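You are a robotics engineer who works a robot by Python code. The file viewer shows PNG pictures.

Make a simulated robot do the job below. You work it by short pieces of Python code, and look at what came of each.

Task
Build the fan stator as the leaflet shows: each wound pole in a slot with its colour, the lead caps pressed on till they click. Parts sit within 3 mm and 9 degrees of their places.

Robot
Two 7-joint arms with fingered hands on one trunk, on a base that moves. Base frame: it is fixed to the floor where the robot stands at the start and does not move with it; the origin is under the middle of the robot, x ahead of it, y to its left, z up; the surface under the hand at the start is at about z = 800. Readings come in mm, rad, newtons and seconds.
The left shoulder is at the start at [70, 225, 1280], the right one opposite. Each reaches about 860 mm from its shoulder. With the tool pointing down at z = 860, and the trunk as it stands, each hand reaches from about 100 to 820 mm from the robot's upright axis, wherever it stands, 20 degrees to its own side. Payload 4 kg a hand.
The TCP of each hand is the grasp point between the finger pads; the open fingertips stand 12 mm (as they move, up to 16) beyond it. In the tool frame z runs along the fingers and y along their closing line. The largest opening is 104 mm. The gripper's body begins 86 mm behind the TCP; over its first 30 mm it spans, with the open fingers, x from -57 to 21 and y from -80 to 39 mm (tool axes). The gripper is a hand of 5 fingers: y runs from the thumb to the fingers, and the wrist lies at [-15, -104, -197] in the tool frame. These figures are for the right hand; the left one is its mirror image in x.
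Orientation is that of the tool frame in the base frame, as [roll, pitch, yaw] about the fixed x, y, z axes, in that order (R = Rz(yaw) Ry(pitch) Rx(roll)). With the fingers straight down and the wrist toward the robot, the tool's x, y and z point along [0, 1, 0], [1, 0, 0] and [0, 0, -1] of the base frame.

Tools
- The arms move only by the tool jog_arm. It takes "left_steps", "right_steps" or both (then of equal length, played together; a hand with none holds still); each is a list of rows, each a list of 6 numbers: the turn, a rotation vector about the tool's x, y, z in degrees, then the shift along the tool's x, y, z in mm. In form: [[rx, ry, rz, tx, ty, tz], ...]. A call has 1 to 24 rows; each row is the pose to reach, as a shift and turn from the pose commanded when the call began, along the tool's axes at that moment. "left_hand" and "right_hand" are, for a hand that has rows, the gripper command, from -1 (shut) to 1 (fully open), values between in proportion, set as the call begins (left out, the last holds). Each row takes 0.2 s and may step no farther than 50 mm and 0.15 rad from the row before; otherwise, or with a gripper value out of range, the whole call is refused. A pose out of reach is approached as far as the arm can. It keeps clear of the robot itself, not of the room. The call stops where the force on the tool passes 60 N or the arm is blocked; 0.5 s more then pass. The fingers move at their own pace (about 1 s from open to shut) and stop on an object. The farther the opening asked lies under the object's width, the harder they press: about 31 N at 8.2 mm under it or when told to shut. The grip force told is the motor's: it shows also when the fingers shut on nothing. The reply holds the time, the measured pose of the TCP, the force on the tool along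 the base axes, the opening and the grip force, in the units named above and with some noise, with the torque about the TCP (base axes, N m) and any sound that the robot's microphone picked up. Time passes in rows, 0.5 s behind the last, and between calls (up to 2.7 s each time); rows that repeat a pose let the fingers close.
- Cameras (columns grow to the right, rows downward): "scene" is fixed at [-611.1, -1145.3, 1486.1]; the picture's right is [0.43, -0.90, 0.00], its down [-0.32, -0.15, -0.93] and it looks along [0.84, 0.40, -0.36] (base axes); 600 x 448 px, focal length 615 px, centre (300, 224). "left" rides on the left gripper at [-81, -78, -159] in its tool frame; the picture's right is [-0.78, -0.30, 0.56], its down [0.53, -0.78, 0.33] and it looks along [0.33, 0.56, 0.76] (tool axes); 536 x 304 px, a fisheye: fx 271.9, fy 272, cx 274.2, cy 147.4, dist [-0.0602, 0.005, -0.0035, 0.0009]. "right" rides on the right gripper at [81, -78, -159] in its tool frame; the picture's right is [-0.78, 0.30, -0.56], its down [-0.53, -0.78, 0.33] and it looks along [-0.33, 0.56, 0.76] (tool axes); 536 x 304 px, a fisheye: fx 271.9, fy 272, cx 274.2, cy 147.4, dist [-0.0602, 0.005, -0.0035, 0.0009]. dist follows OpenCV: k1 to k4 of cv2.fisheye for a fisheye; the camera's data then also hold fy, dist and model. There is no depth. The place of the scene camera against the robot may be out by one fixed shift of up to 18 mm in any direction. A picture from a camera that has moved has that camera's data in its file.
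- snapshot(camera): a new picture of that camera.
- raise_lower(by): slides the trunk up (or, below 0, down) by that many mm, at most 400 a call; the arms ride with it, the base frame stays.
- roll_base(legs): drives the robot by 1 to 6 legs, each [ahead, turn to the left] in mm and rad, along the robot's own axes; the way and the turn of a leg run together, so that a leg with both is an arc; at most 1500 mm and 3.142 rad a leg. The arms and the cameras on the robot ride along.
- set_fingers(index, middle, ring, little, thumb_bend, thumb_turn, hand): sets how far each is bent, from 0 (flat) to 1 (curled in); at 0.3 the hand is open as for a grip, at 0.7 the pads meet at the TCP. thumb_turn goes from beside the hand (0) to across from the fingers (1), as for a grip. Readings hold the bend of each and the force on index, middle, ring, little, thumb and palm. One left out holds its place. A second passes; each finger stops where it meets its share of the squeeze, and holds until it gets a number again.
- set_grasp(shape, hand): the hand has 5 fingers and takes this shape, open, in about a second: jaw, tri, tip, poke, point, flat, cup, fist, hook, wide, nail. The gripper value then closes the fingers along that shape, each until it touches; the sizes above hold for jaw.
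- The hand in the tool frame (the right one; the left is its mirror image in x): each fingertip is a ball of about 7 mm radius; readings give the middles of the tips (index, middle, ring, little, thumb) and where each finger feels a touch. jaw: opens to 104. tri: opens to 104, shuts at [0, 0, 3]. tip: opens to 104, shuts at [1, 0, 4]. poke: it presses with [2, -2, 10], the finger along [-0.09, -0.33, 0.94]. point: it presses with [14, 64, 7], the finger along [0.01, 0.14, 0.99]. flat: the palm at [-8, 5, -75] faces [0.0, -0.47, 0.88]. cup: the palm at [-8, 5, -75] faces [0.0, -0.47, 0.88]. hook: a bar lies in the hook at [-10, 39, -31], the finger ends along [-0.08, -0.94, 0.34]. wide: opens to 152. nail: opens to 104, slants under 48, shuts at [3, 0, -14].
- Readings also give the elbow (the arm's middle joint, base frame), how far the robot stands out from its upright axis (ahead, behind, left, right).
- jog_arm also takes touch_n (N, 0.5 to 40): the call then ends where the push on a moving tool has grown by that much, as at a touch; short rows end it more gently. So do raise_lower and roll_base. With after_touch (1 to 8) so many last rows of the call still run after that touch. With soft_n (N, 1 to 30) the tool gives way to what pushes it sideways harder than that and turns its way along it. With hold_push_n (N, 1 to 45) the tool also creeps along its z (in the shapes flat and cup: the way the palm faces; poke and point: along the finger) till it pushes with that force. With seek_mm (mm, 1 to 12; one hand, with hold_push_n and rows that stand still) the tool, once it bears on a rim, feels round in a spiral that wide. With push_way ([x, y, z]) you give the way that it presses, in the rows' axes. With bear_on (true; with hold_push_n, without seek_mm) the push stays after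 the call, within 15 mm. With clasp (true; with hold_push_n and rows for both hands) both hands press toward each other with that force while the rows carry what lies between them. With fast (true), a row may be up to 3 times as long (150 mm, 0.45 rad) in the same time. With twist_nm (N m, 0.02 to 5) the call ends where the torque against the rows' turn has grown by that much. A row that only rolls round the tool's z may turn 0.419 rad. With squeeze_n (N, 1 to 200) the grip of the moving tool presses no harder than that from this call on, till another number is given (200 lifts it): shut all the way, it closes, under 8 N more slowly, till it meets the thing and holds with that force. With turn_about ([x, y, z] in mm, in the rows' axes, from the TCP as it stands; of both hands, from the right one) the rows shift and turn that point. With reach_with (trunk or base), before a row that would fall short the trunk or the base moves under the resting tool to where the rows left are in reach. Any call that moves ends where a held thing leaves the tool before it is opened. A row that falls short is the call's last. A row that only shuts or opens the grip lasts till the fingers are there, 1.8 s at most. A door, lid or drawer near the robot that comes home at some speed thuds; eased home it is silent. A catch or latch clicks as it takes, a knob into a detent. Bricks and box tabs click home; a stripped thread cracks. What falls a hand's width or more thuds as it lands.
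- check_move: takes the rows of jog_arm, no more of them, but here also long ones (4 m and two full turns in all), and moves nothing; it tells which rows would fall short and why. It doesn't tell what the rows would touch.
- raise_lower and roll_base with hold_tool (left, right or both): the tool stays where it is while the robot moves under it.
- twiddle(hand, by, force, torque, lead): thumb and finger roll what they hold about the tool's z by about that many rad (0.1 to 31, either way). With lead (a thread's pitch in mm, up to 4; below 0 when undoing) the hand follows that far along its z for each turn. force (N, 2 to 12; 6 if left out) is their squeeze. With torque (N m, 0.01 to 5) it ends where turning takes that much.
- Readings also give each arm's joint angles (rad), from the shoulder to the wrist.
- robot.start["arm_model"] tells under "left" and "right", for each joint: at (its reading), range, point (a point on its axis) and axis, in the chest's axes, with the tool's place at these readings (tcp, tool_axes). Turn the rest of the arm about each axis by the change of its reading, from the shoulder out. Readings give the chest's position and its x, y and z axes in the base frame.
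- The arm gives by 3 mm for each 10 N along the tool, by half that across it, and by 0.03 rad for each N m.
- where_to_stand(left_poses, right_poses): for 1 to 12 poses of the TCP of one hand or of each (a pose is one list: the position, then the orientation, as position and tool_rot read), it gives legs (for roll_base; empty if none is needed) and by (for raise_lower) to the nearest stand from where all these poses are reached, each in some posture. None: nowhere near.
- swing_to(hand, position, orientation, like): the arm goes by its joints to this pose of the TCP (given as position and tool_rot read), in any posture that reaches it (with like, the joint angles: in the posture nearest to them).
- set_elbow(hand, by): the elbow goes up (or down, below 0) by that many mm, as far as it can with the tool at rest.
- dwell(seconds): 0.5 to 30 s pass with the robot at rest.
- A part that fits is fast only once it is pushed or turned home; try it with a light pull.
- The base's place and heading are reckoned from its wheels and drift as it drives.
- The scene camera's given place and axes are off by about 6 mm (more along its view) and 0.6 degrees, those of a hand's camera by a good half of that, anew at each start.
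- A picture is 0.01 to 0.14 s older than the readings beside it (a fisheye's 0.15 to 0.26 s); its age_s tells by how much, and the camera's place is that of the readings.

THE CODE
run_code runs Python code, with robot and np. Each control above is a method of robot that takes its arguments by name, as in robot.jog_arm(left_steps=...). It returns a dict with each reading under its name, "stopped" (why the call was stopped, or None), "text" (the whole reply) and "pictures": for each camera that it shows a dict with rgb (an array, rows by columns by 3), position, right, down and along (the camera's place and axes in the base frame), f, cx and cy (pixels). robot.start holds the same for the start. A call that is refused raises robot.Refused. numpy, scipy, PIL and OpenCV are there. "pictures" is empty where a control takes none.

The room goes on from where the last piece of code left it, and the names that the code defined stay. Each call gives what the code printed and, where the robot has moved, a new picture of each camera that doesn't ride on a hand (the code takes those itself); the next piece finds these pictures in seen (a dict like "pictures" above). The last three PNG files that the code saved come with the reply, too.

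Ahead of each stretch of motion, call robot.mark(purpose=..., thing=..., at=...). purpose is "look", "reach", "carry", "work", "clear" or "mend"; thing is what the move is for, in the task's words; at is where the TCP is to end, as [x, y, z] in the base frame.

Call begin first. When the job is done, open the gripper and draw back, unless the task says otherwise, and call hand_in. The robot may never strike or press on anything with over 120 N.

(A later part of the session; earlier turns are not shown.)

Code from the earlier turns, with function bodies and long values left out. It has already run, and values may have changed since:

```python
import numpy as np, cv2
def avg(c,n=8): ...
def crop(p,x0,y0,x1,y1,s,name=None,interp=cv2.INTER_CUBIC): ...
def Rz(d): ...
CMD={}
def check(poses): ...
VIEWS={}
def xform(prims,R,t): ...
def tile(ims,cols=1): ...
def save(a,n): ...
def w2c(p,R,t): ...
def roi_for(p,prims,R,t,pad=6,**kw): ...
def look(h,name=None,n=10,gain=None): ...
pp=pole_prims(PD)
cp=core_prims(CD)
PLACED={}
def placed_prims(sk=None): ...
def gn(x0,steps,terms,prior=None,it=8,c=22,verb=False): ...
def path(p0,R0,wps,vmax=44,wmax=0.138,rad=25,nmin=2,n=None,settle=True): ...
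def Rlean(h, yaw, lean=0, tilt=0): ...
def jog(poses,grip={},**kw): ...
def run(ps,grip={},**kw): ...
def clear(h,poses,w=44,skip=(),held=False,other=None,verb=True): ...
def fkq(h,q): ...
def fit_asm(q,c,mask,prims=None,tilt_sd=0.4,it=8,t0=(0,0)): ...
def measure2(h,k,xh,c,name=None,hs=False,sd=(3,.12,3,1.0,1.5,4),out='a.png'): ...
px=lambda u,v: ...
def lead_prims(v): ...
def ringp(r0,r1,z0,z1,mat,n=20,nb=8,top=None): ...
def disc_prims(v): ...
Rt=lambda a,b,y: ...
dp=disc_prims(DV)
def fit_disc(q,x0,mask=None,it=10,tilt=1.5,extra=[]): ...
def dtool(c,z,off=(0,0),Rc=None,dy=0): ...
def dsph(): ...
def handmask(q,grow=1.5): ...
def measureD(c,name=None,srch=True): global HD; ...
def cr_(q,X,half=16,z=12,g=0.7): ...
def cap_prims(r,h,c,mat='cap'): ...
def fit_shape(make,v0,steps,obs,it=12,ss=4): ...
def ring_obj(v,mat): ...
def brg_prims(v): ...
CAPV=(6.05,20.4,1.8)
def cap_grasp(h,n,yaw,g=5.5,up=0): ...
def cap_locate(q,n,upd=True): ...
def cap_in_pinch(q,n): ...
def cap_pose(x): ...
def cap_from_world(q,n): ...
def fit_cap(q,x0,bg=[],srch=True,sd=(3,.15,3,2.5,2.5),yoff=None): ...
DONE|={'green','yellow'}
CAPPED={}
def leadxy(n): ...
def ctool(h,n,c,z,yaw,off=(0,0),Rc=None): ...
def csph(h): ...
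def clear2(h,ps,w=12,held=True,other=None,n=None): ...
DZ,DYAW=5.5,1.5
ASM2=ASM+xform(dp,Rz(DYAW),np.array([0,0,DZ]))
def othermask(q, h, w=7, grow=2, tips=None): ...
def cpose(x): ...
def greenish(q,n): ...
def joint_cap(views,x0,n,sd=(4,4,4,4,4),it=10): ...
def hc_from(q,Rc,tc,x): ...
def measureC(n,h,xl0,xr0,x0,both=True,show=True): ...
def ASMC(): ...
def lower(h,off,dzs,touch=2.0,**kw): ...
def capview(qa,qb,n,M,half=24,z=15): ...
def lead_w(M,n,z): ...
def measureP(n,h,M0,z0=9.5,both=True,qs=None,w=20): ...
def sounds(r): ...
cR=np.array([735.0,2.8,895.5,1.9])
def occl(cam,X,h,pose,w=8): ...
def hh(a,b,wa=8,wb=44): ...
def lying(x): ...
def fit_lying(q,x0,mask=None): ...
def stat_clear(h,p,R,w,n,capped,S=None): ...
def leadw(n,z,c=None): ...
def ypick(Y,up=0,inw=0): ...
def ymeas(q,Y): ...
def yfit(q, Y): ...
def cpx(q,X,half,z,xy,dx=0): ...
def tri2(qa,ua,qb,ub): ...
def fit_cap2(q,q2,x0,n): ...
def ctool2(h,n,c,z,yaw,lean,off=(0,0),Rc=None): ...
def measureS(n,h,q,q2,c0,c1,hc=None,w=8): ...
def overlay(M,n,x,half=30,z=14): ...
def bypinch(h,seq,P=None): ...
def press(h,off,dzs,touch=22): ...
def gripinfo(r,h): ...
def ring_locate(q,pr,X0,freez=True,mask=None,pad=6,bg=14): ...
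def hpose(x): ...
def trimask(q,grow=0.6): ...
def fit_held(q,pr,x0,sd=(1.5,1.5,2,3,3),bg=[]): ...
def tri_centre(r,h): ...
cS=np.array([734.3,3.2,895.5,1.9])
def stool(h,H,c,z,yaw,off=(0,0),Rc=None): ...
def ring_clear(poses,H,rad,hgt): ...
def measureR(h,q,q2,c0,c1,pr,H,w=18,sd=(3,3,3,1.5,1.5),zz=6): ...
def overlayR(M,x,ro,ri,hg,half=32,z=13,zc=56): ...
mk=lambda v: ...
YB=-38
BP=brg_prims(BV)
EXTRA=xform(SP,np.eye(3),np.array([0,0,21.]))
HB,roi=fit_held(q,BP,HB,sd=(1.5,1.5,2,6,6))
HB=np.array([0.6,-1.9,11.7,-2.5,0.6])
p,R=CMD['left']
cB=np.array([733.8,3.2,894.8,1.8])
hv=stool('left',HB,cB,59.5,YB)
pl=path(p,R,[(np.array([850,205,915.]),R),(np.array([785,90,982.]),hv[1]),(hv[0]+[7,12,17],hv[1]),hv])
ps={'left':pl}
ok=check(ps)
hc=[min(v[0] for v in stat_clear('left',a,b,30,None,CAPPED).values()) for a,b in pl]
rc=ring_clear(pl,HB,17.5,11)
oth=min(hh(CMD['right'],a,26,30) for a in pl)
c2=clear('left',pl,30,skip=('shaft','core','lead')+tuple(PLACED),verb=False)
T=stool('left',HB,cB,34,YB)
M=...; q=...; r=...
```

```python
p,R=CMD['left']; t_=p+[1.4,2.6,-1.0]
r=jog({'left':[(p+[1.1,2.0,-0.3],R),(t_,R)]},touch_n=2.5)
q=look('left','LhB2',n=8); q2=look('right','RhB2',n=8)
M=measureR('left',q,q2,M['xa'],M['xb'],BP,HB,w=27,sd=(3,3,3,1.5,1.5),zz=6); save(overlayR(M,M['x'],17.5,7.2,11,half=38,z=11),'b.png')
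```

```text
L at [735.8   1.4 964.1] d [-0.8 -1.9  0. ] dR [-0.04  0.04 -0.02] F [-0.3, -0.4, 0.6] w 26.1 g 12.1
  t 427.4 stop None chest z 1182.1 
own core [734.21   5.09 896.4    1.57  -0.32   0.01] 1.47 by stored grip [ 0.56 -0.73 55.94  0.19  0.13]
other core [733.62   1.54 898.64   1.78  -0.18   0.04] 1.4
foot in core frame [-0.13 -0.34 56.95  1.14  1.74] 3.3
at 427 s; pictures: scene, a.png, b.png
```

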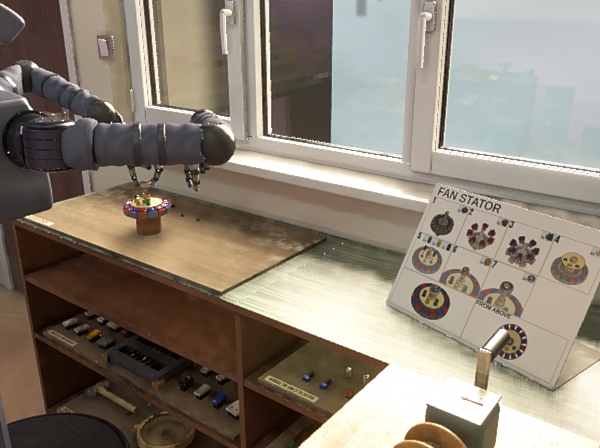

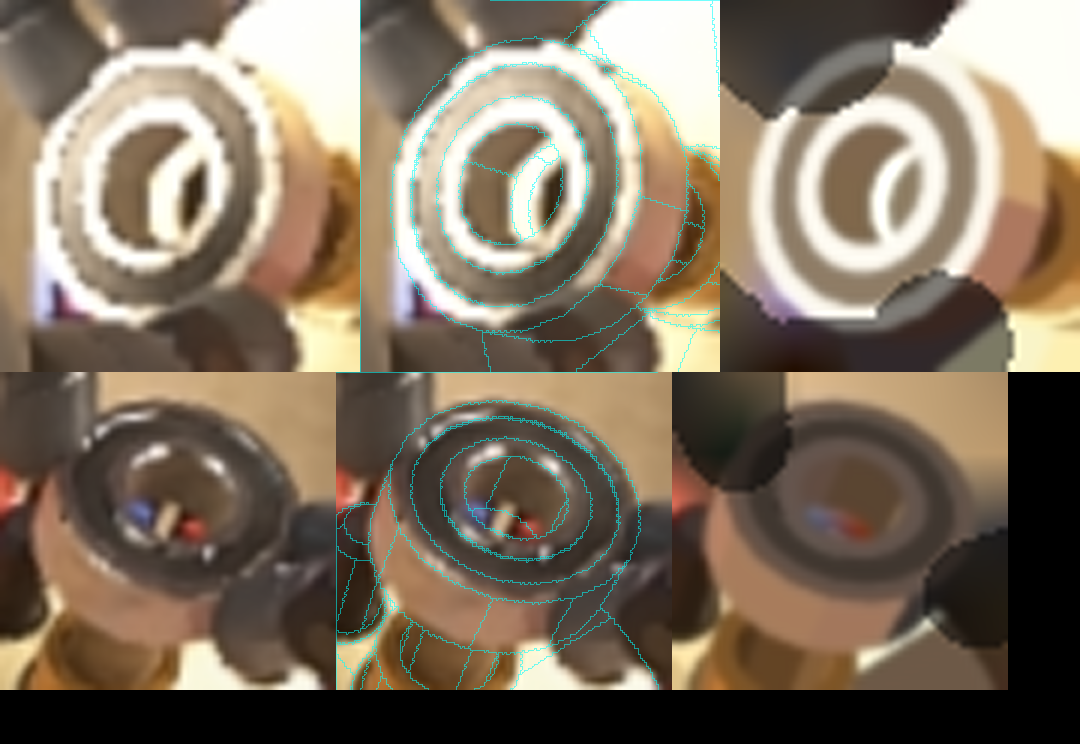

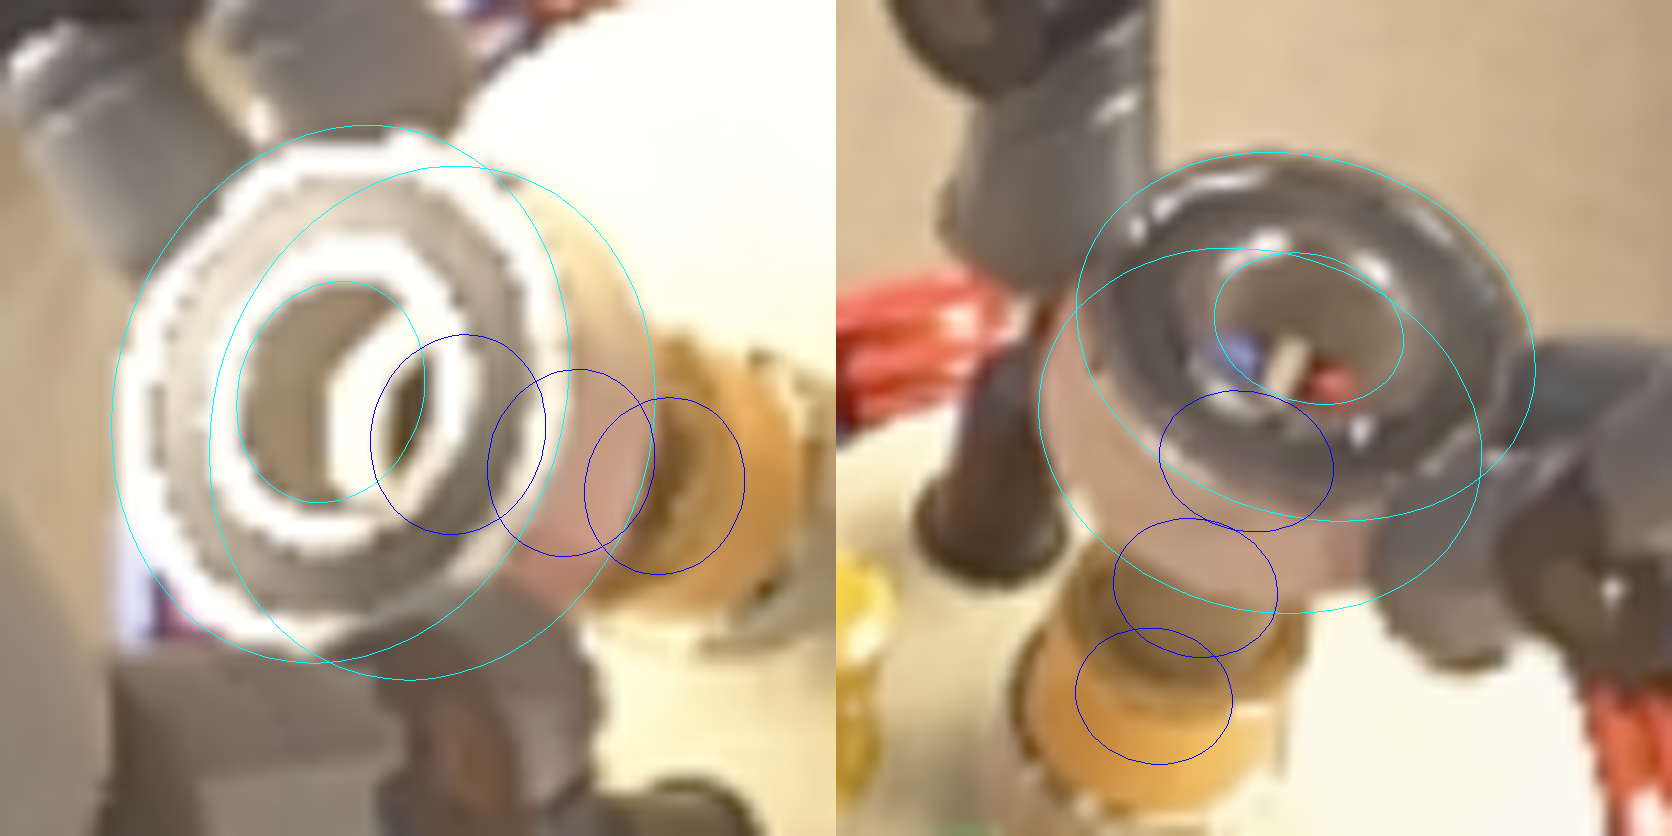

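```python
r=lower('left',(0.0,0.3),[1.5,3,4.3,5.6,7,9,12,15,18,20,21.5,22.7,23.8,24.8,25.6,26.2],4.0); print(r['left_fingertips'],r['left_ft_torque'],sounds(r))
q=look('left','LhB3',n=8); q2=look('right','RhB3',n=8)
save(tile([cr_(v,cS[:3]+[0,0,38],44,10,0.8) for v in (q,q2)],2),'b.png')
```

```text
L at [736.6   1.7 940.5] d [ 0.1 -1.4  2.7] dR [-0.01 -0.05  0.05] F [0.2, -0.4, 1.2] w 26.1 g 12.7
  t 431.1 stop stopped in row 16 (left hand): the force on the tool changed by as much as was asked; the commanded pose now l chest z 1182.1 
  went [  0.1  -1.1 -23.5] [7.0, 7.3, 0.1, 0.1, 12.9, 0.1] [[-6.3, 13.4, 3.6], [6.5, 14.7, 4.1], None, None, [-0.1, -17.9, 3.2]]
[[-8.6, 19.3, 3.8], [8.5, 19.6, 3.9], [25.1, -4.8, -66.0], [37.4, -5.4, -70.3], [-1.0, -22.9, 2.8]] [-0.03, -0.01, 0.01] {}
at 431 s; pictures: scene, b.png
```

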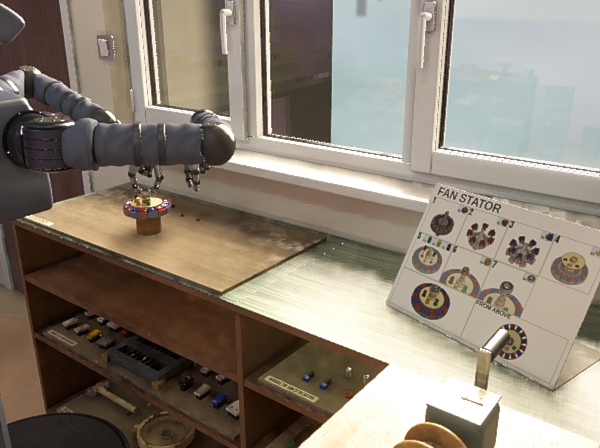

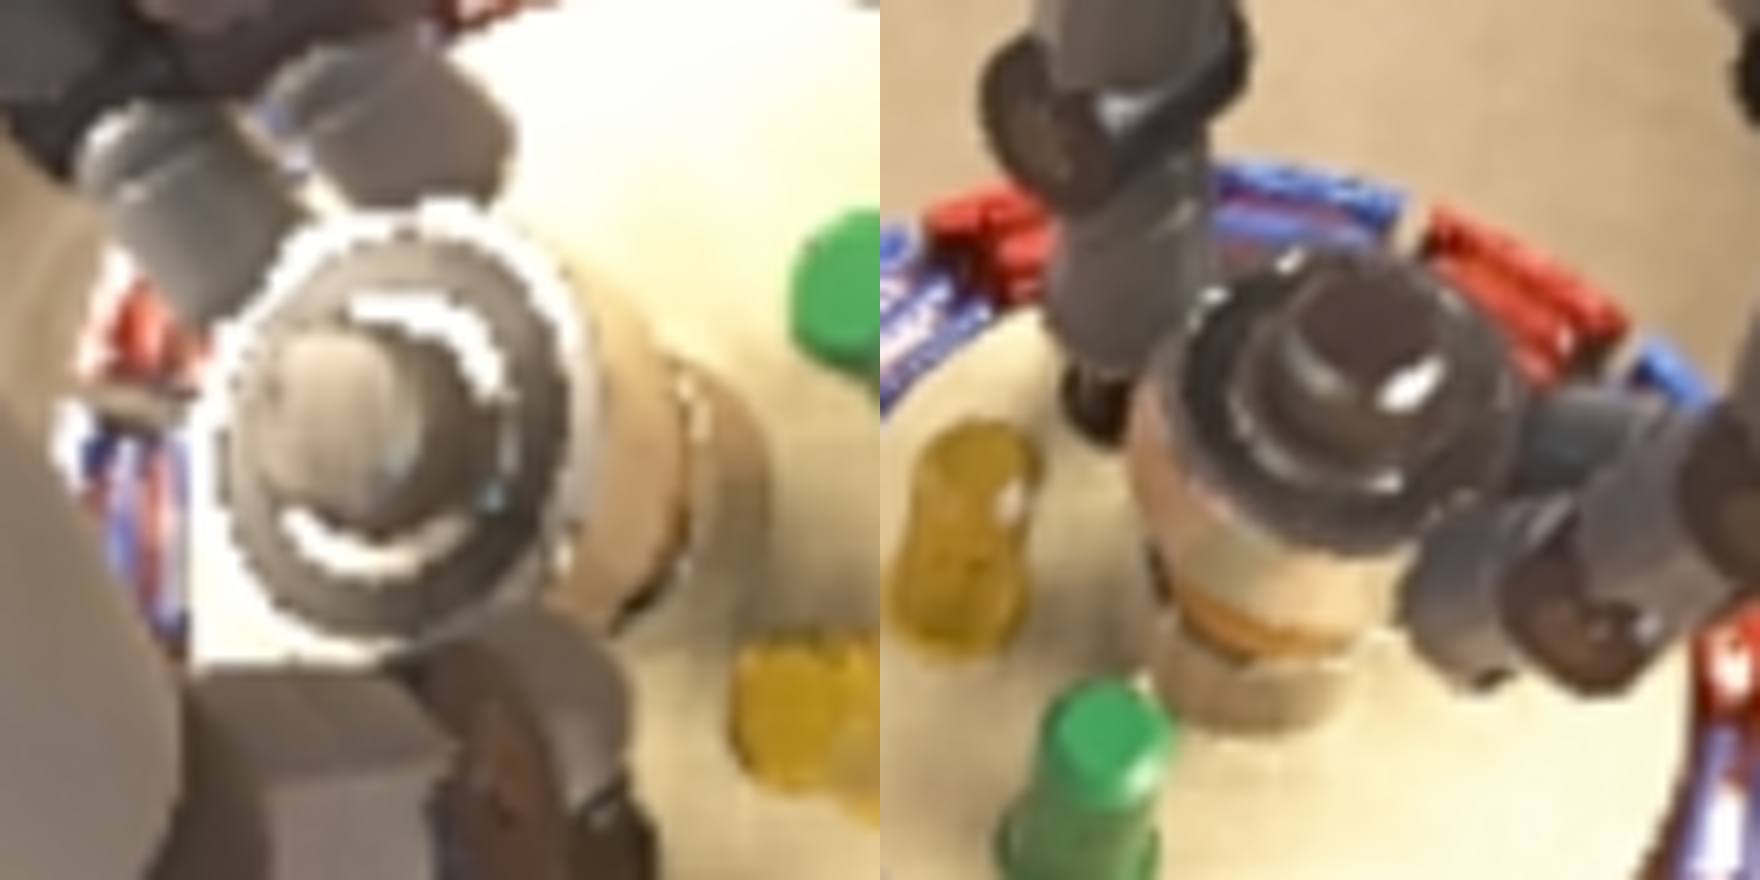

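```python
M=measureR('left',q,q2,M['xa'],M['xb'],BP,HB,w=27,sd=(1,1,3,1.5,1.5),zz=6); save(overlayR(M,M['x'],17.5,7.2,11,half=38,z=11,zc=38),'b.png')
# the sleeve's own height, from the picture before the bearing came
qq=VIEWS['RpB']; A=ASMC(); xa,fa,ra,Ra=fit_asm(qq,cR.copy(),handmask(qq),prims=A+EXTRA,tilt_sd=0.4,it=8); BG=[p_ for p_ in A if p_[3][:,2].max()>7.9]
mk2=lambda x:xform(ring_obj([x[0],7.5,x[1]],'slv'),np.eye(3),np.array([x[3],x[4],x[2]]))+BG
roi=roi_for(qq,ring_obj([11,7.5,15],'slv'),Ra,xa[:3]+Ra@[0,0,21],pad=5,mask=np.ones((304,536),np.uint8),ss=4,bg=12)
xs,f,C=gn(np.array([10.6,13.5,21.2,0,0]),[.2,.3,.3,.2,.2],[(roi,lambda x:(mk2(x),*w2c(qq,Ra,xa[:3])),range(5))],prior=lambda x:4*x[3:]/0.3,c=20,it=12); print('sleeve r,h,foot',xs.round(2),'top',xs[1]+xs[2]); save(roi.view(10),'c.png')
```

```text
own core [734.34   3.88 895.13   1.77   0.1   -0.02] 1.7 by stored grip [ 0.69 -0.24 33.62 -0.24  0.13]
other core [733.62   1.54 898.64   1.78   0.     0.  ] 1.42
foot in core frame [ 0.51  0.11 33.21  0.38  0.9 ] 4.16
sleeve r,h,foot [10.49 17.1  17.83 -0.15 -0.1 ] top 34.932447428180055
at 431 s; pictures: a.png, b.png, c.png
```

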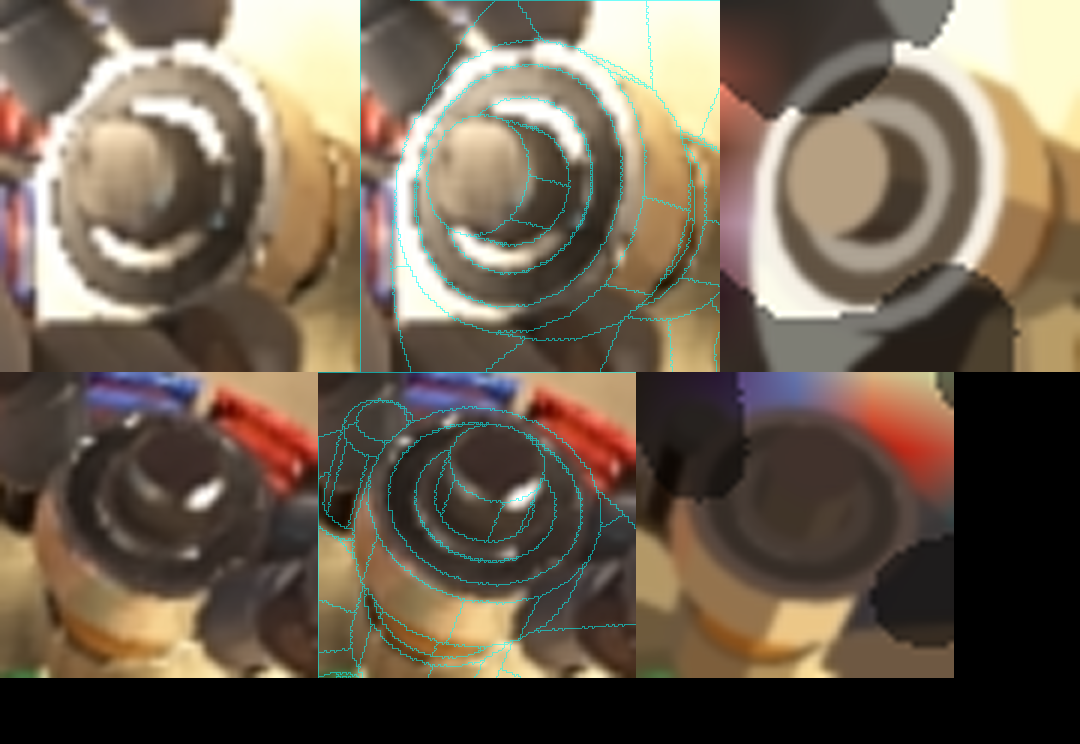

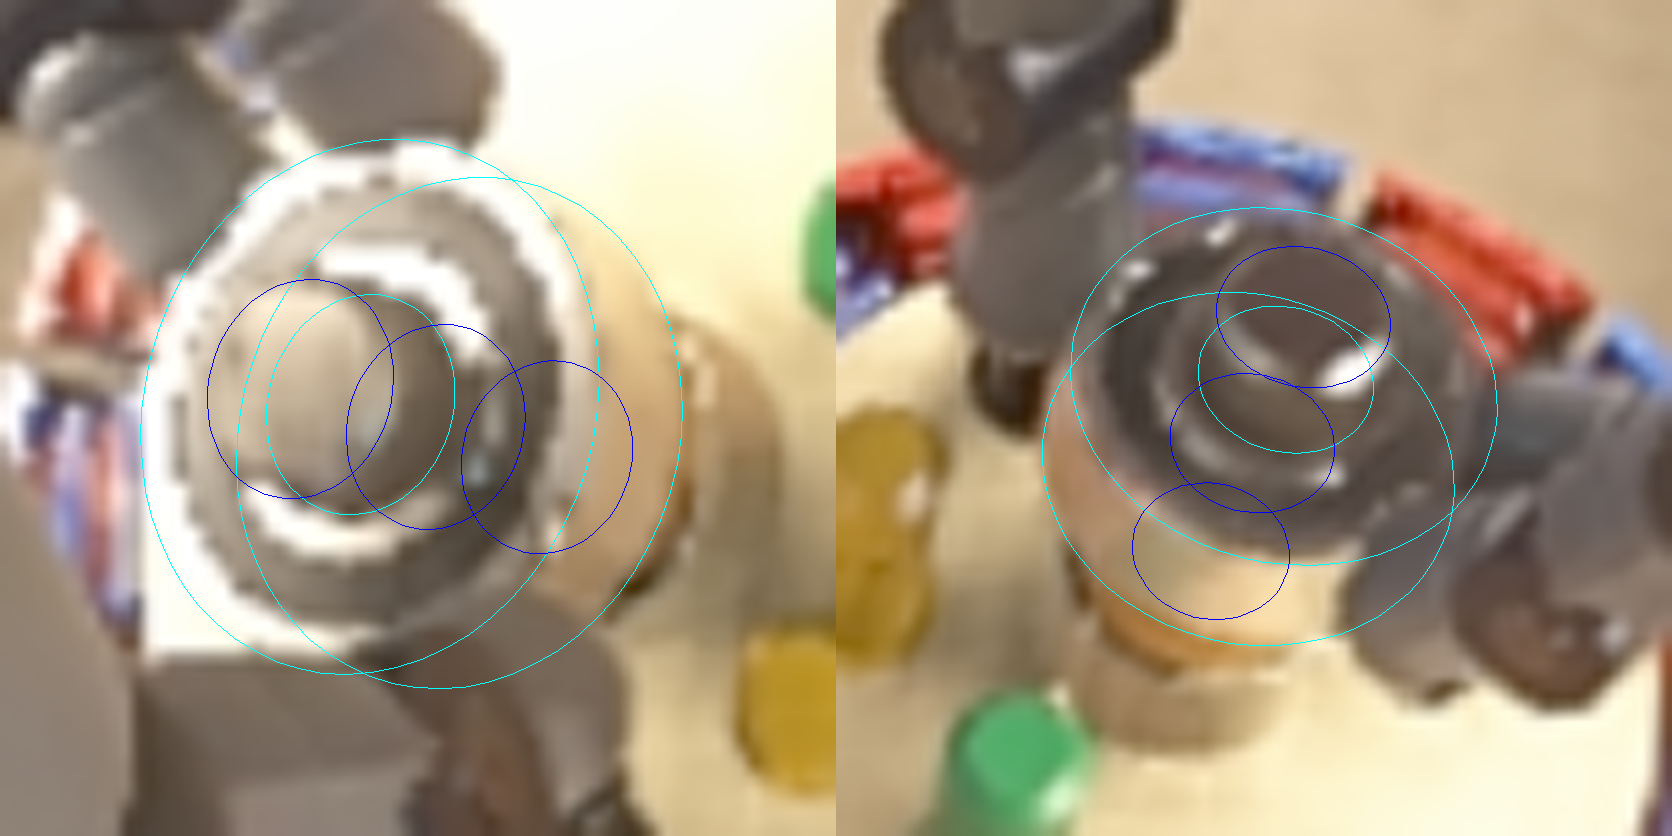

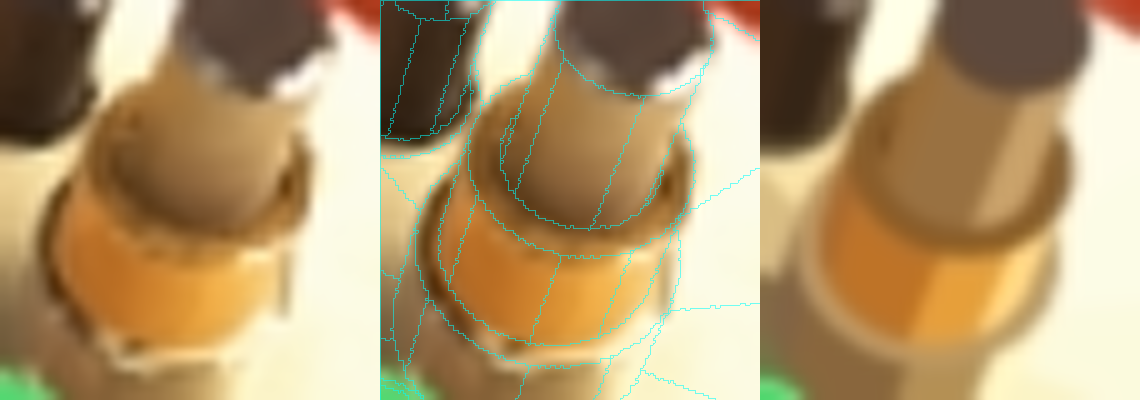

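```python
pL,RL=CMD['left']; pR,RR=CMD['right']
FL=(np.array([775,135,1000.]),Rlean('left',-42,-4)); FR=(np.array([760,-165,1000.]),Rlean('right',55,0))
pl=[(pL+[0,0,0.8],RL)]+path(pL,RL,[(pL+[0,0,42],RL),(np.array([752,60,1000.]),Rlean('left',-40,-2)),FL],rad=12); pr=path(pR,RR,[FR],n=len(pl)); ps={'left':pl,'right':pr}; ok=check(ps)
hc=[min(v[0] for v in stat_clear('left',a,b,w,None,CAPPED).values()) for (a,b),w in zip(pl,[45,65]+[75]*20)]; oth=min(hh(a,b,75,75) for a,b in zip(pr,pl)); print(ok[:30],hc,oth)
clear('left',pl,75,skip=('shaft','core','lead')+tuple(PLACED)); clear('right',pr,75,skip=('shaft','core','lead')+tuple(PLACED))
if ok.startswith('every') and min(hc)>4 and oth>25:
    robot.mark(purpose='clear',thing='bearing',at=FL[0].tolist())
    r=run(ps,{'left':1.0,'right':1.0})
    q=look('left','Lend'); q2=look('right','Rend')
    save(tile([crop(q,0,0,536,304,1.7),crop(q2,0,0,536,304,1.7)],2),'a.png'); save(tile([cr_(v,cS[:3]+[0,0,10],82,5.5,0.85) for v in (q,q2)],2),'b.png')
```

```text
every row is in reach
left fin [9.9, 25.2, 40.9, 55.3, 78.2, 94.6, 101.4, 101.7] 61.848826896437814
left clearance {}
right clearance {}
L at [ 776.1  133.7 1000.2] d [ 1.1 -1.3  0.2] dR [ 0.32 -0.07  0.22] F [-0.1, -0.6, 0.4] w 101.8 g 0.0
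R at [ 760.6 -165.4  999.3] d [ 0.6 -0.4 -0.7] dR [-0.04 -0.22 -0.18] F [-0.5, 0.3, 0.2] w 97.1 g 0.0
  t 433.2 stop None chest z 1181.3
at 434 s; pictures: scene, a.png, b.png
```

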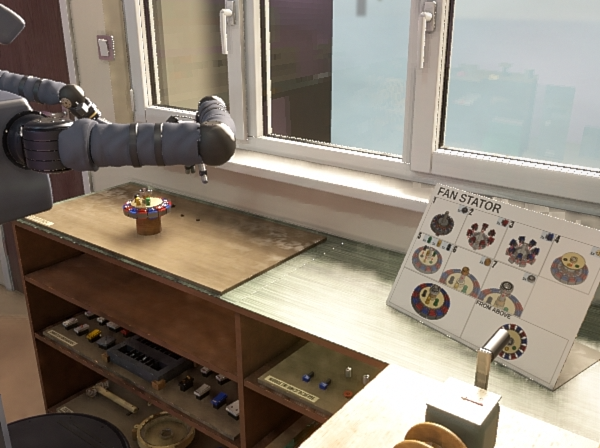

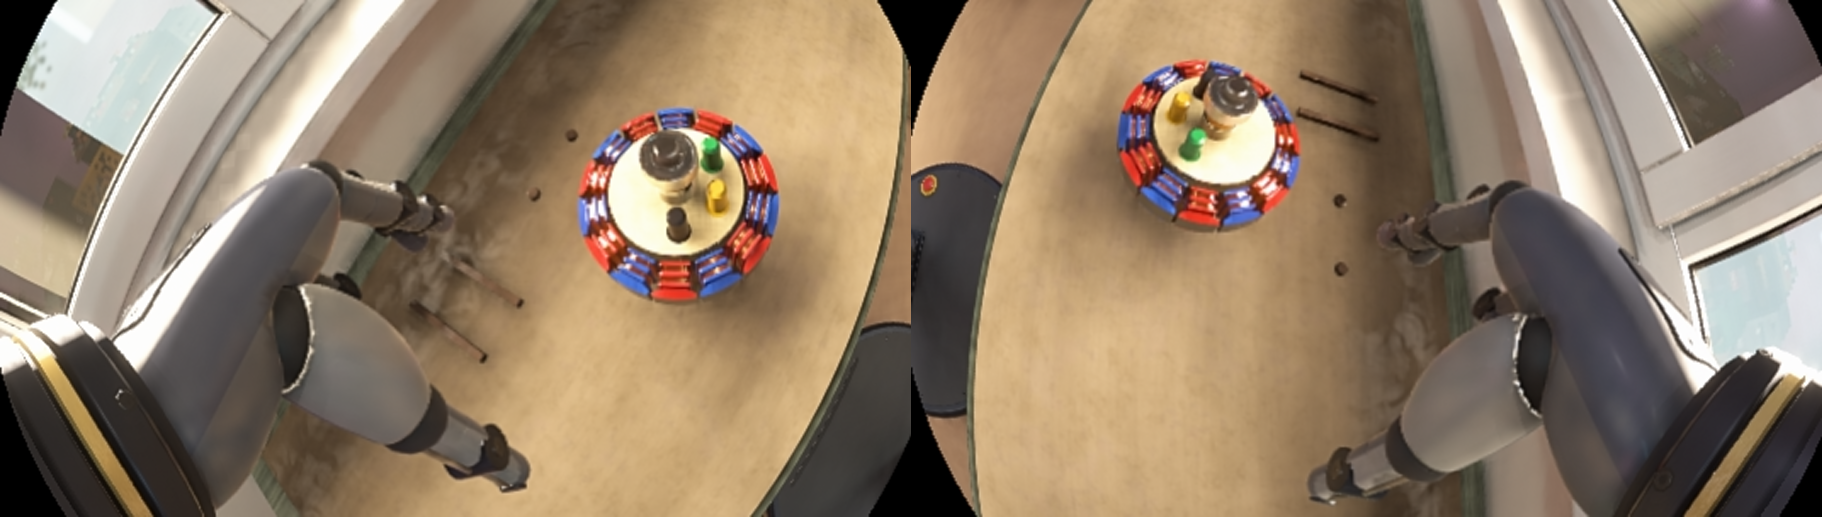

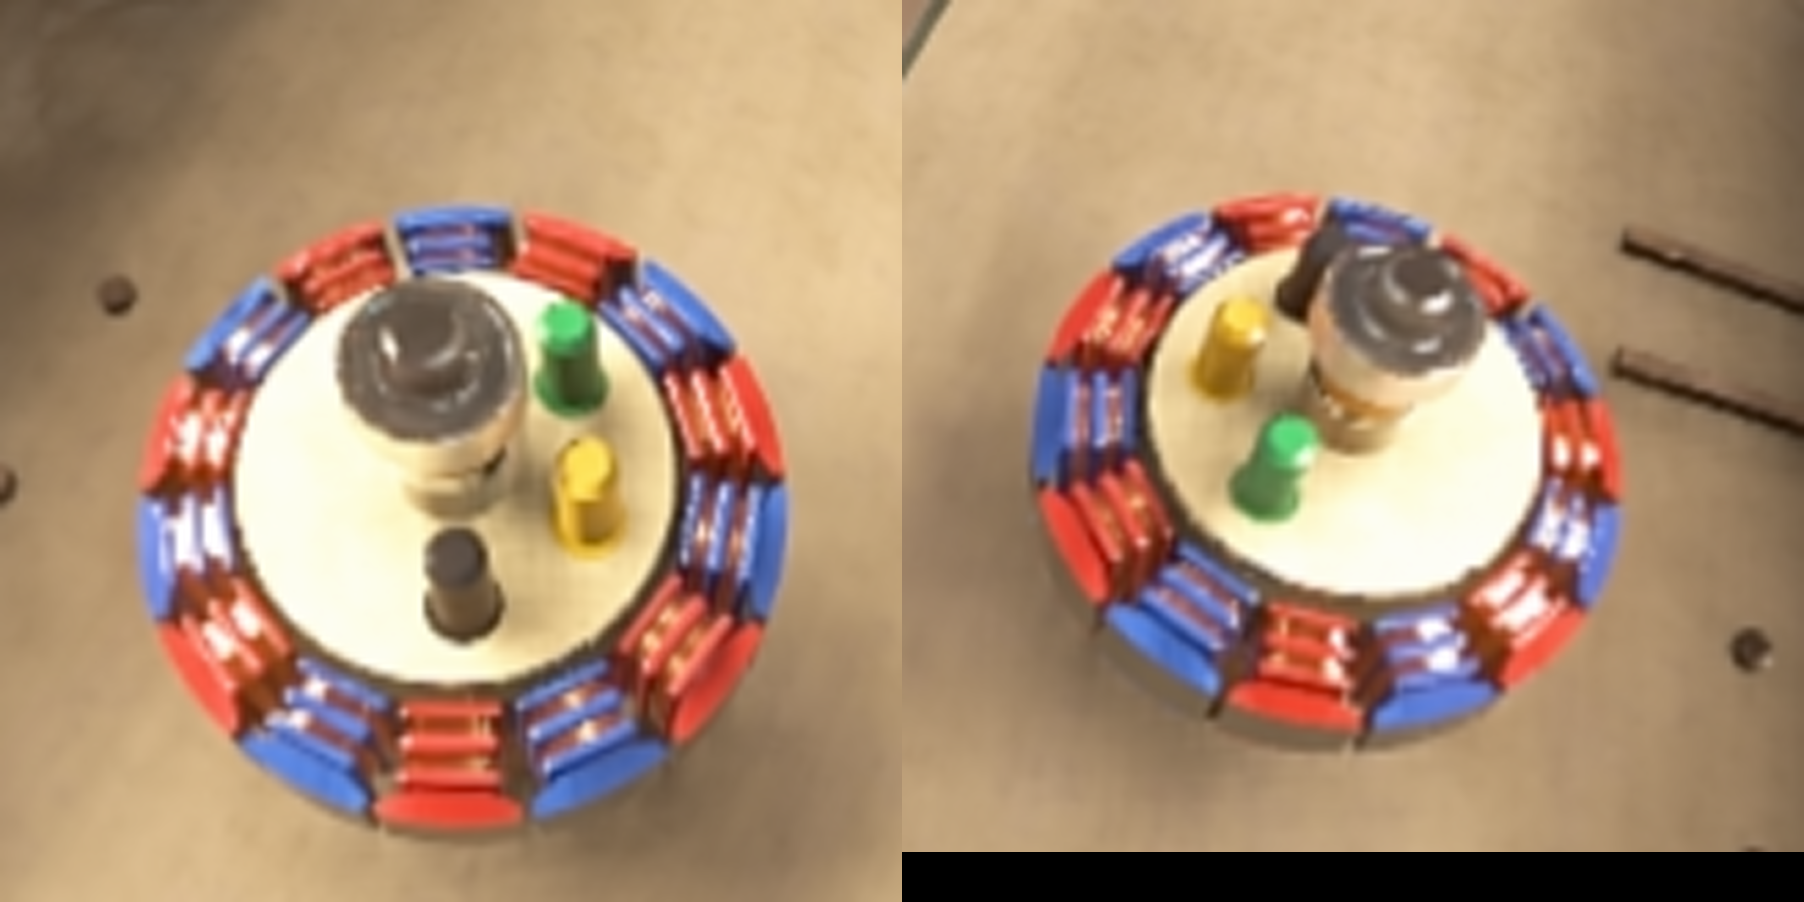

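```python
print(PLACED)
BRG=xform(BP,np.eye(3),np.array([0,0,33.3])); A=ASMC()+EXTRA+BRG
xa,fa,ra,Ra=fit_asm(q,cB.copy(),handmask(q),prims=A,tilt_sd=0.5,it=8); xb,fb,rb,Rb_=fit_asm(q2,cR.copy(),handmask(q2),prims=A,tilt_sd=0.5,it=8); print(xa.round(2),fa,xb.round(2),fb)
V=[(q,Ra,xa[:3]),(q2,Rb_,xb[:3])]; one=np.ones((304,536),np.uint8)
def partfit(pr,others,name):
    terms=[]
    for qq,Rc,tc in V:
        roi=roi_for(qq,pr,Rc,tc,pad=3,mask=one,ss=3,bg=12); terms.append((roi,(lambda qq,Rc,tc:lambda x:(xform(pr,np.eye(3),np.array(x))+others,*w2c(qq,Rc,tc)))(qq,Rc,tc),range(3)))
    x,f,C=gn(np.zeros(3),[.3,.3,.3],terms,c=18,it=6); print(name,'off its model place by',x.round(1)); return x
top=[p_ for p_ in ASM2 if p_[3][:,2].max()>7.9]
caps={k:xform(cap_prims(*CAPV,mat='cap'+k),np.eye(3),leadxy(k)+[0,0,8.3]) for k in CAPPED}
partfit(BRG,top+EXTRA+sum(caps.values(),[]),'bearing')
for k in caps: partfit(caps[k],top+EXTRA+BRG+sum([caps[j] for j in caps if j!=k],[]),k+' cap')
s=avg('scene',10); save(crop(s,380,175,600,400,7),'a.png'); save(tile([ra.view(4),rb.view(4)]),'b.png')
```

```text
{0: 0.0, 2: 0.0, 8: 0.0, 6: 0.0, 4: 0.0, 12: 0.0, 10: 0.0, 9: 0.0, 3: 0.0, 7: 0.0, 5: 0.0, 13: 0.0, 11: 0.0, 1: 0.0}
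[733.87   3.78 895.34   1.86   0.12  -0.01] 1.3787226918704374 [733.27   2.06 897.32   1.9   -0.01  -0.14] 1.256139491029793
bearing off its model place by [0.  0.1 0.6]
green cap off its model place by [-0.2 -0.3  1. ]
yellow cap off its model place by [-0.  -0.4  0.2]
black cap off its model place by [-0.2 -0.7  0.7]
at 437 s; pictures: a.png, b.png
```

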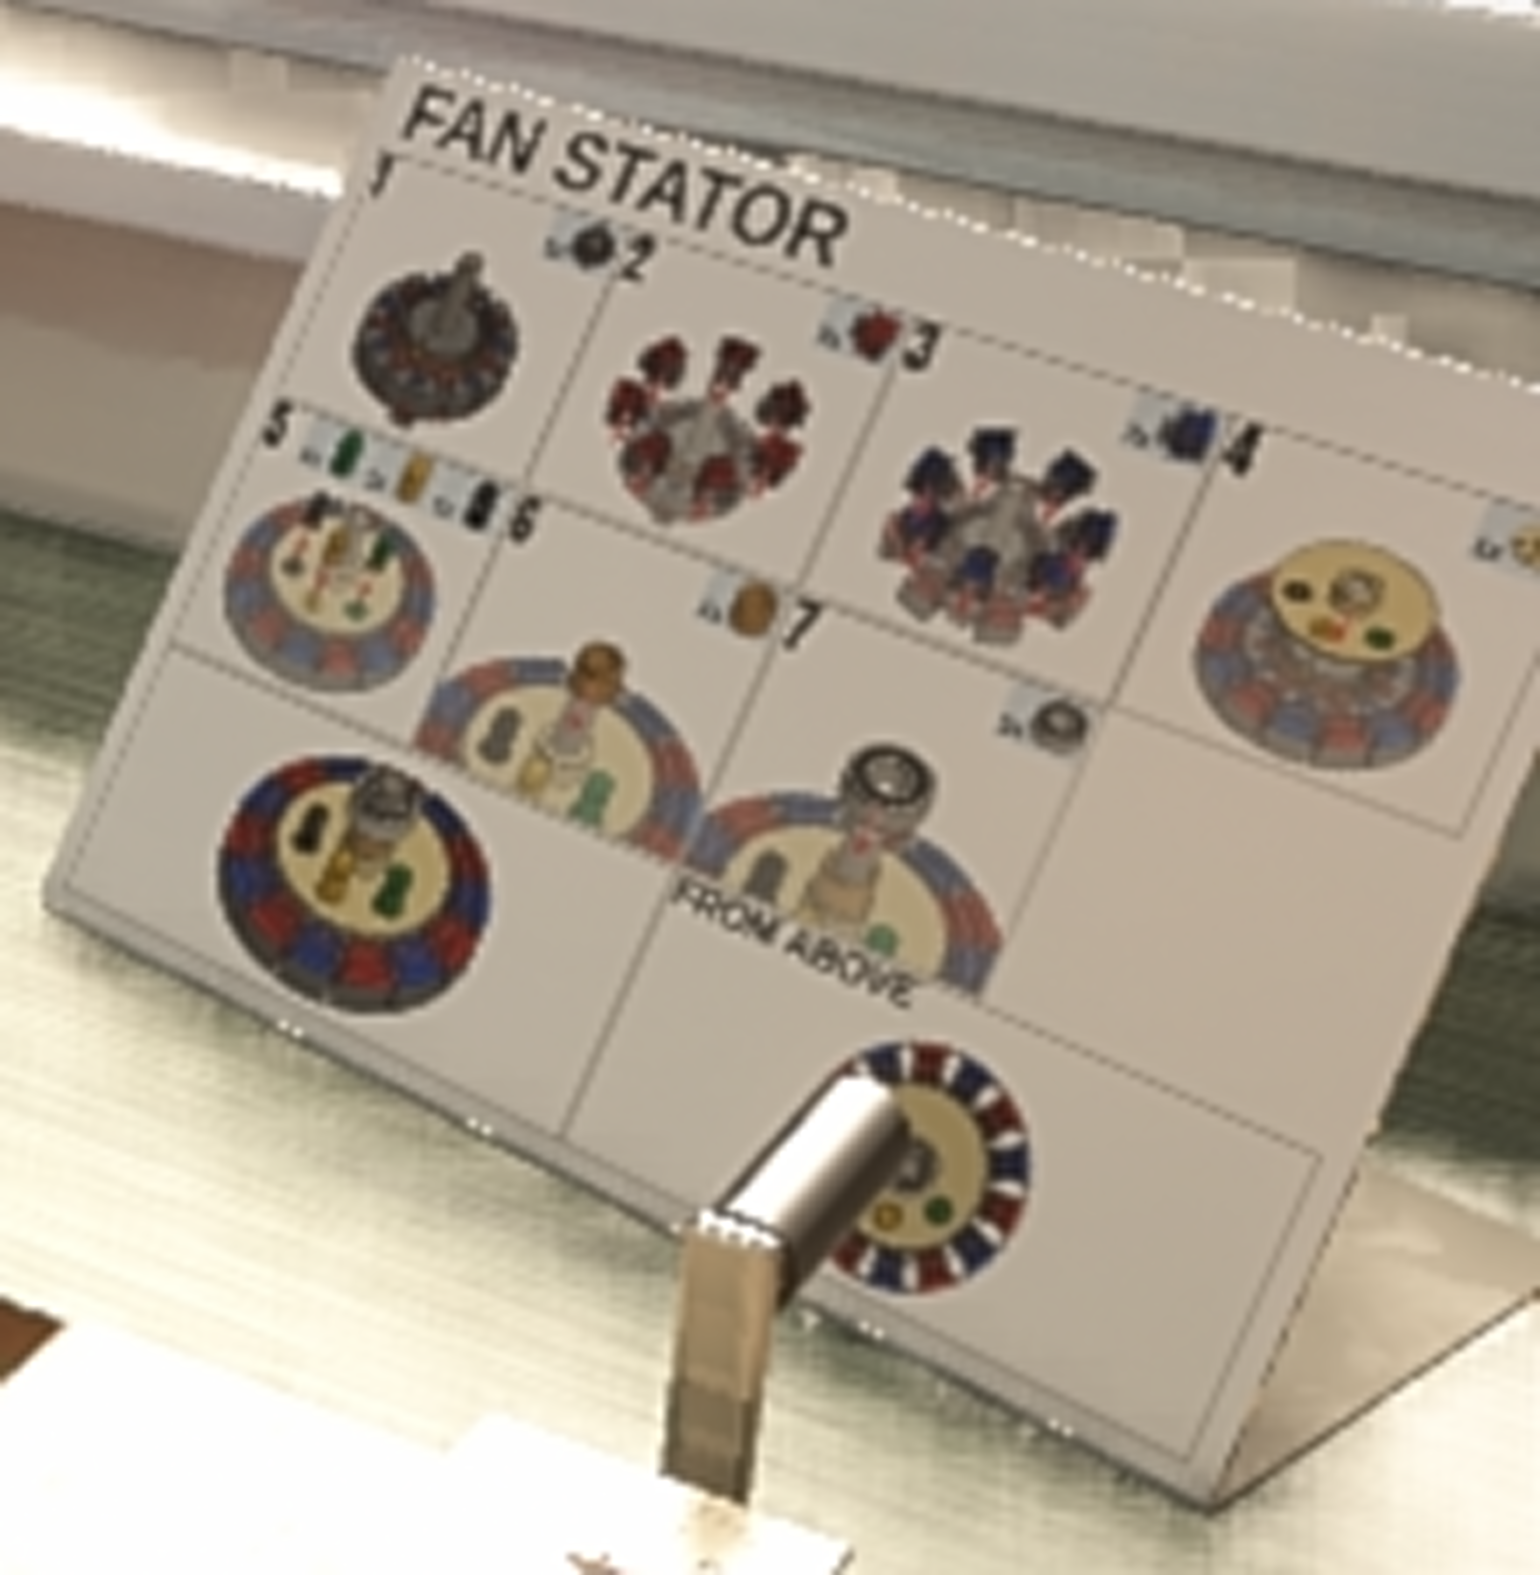

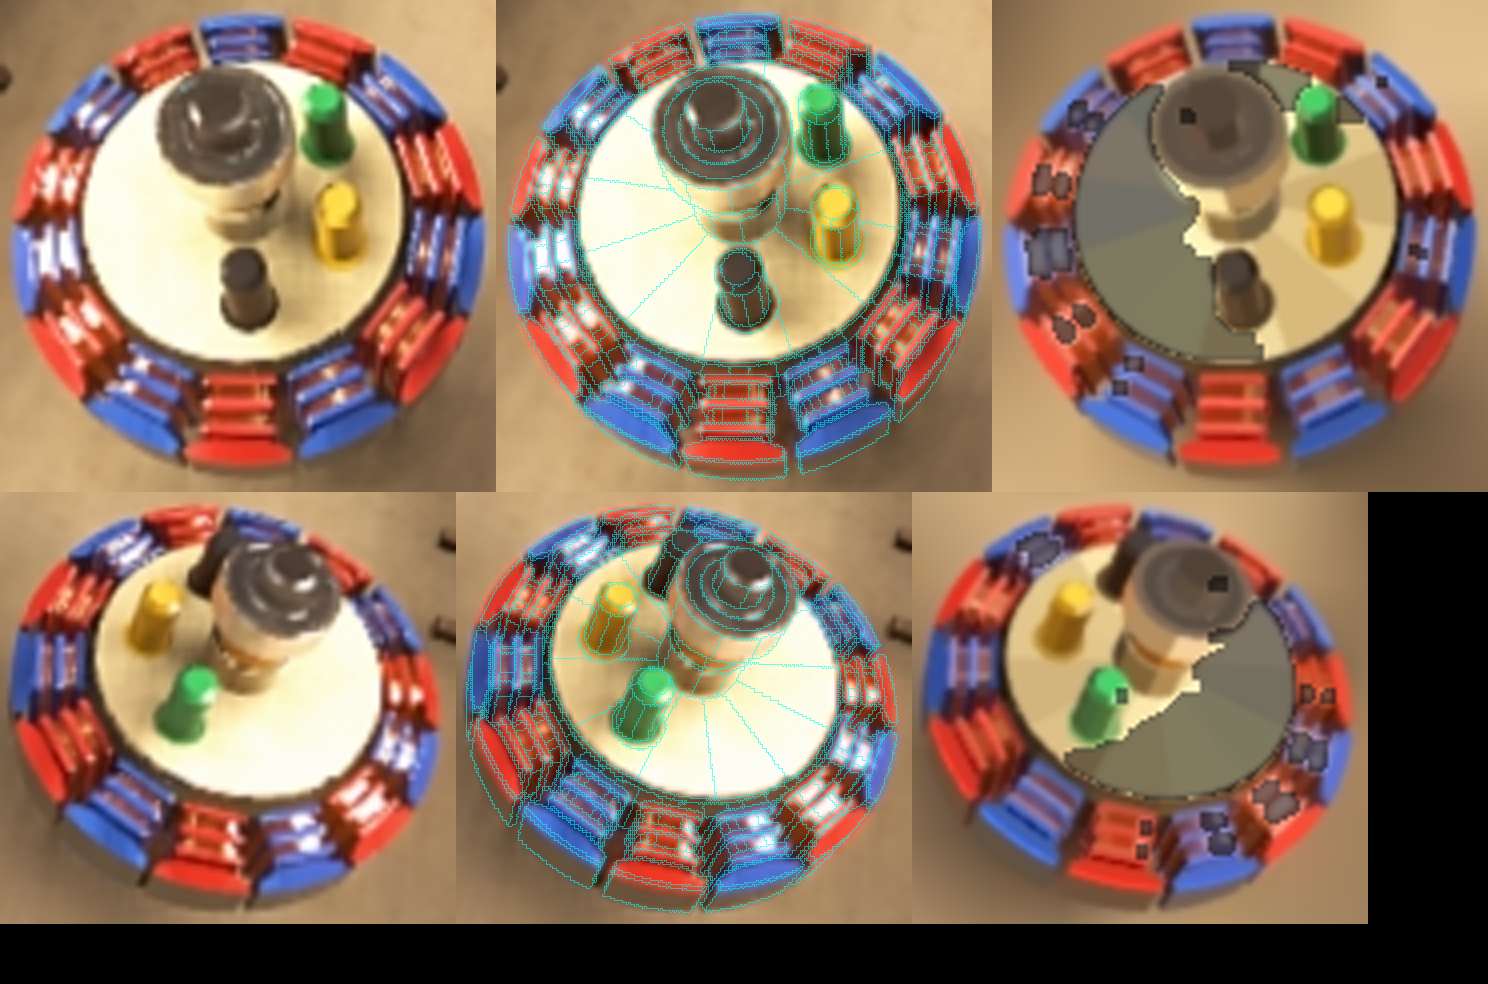

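```python
PP=placed_prims(); npp=len(pp); ks=list(PLACED); pole={k:PP[i*npp:(i+1)*npp] for i,k in enumerate(ks)}; base=cp[:-2]+xform(dp,Rz(DYAW),np.array([0,0,DZ]))+BRG+sum(caps.values(),[])
res={k:partfit(pole[k],base+pole[(k+1)%14]+pole[(k-1)%14],'pole %d'%k) for k in range(14)}
print('largest', max(np.linalg.norm(v) for v in res.values()).round(1))
```

```text
pole 0 off its model place by [0.1 0.3 0.7]
pole 1 off its model place by [ 0.3 -0.1  0. ]
pole 2 off its model place by [ 0.5 -0.1  0.4]
pole 3 off its model place by [-0.4  0.3 -0.3]
pole 4 off its model place by [-0.1  0.3  0.2]
pole 5 off its model place by [-0.1  0.4  0.2]
pole 6 off its model place by [-0.5 -0.3  0.2]
pole 7 off its model place by [-0.2 -0.   0.1]
pole 8 off its model place by [ 0.1 -0.3 -0.6]
pole 9 off its model place by [-0.3 -0.4 -0.8]
pole 10 off its model place by [-0.3 -0.7 -0.2]
pole 11 off its model place by [ 0.1 -0.4 -0.3]
pole 12 off its model place by [ 0.4 -0.3  0.3]
pole 13 off its model place by [ 0.2 -0.4  0.7]
largest 0.9
at 437 s; pictures: none, as the robot has not moved
```

Request:
hand_in()

```text
Handed in.
```

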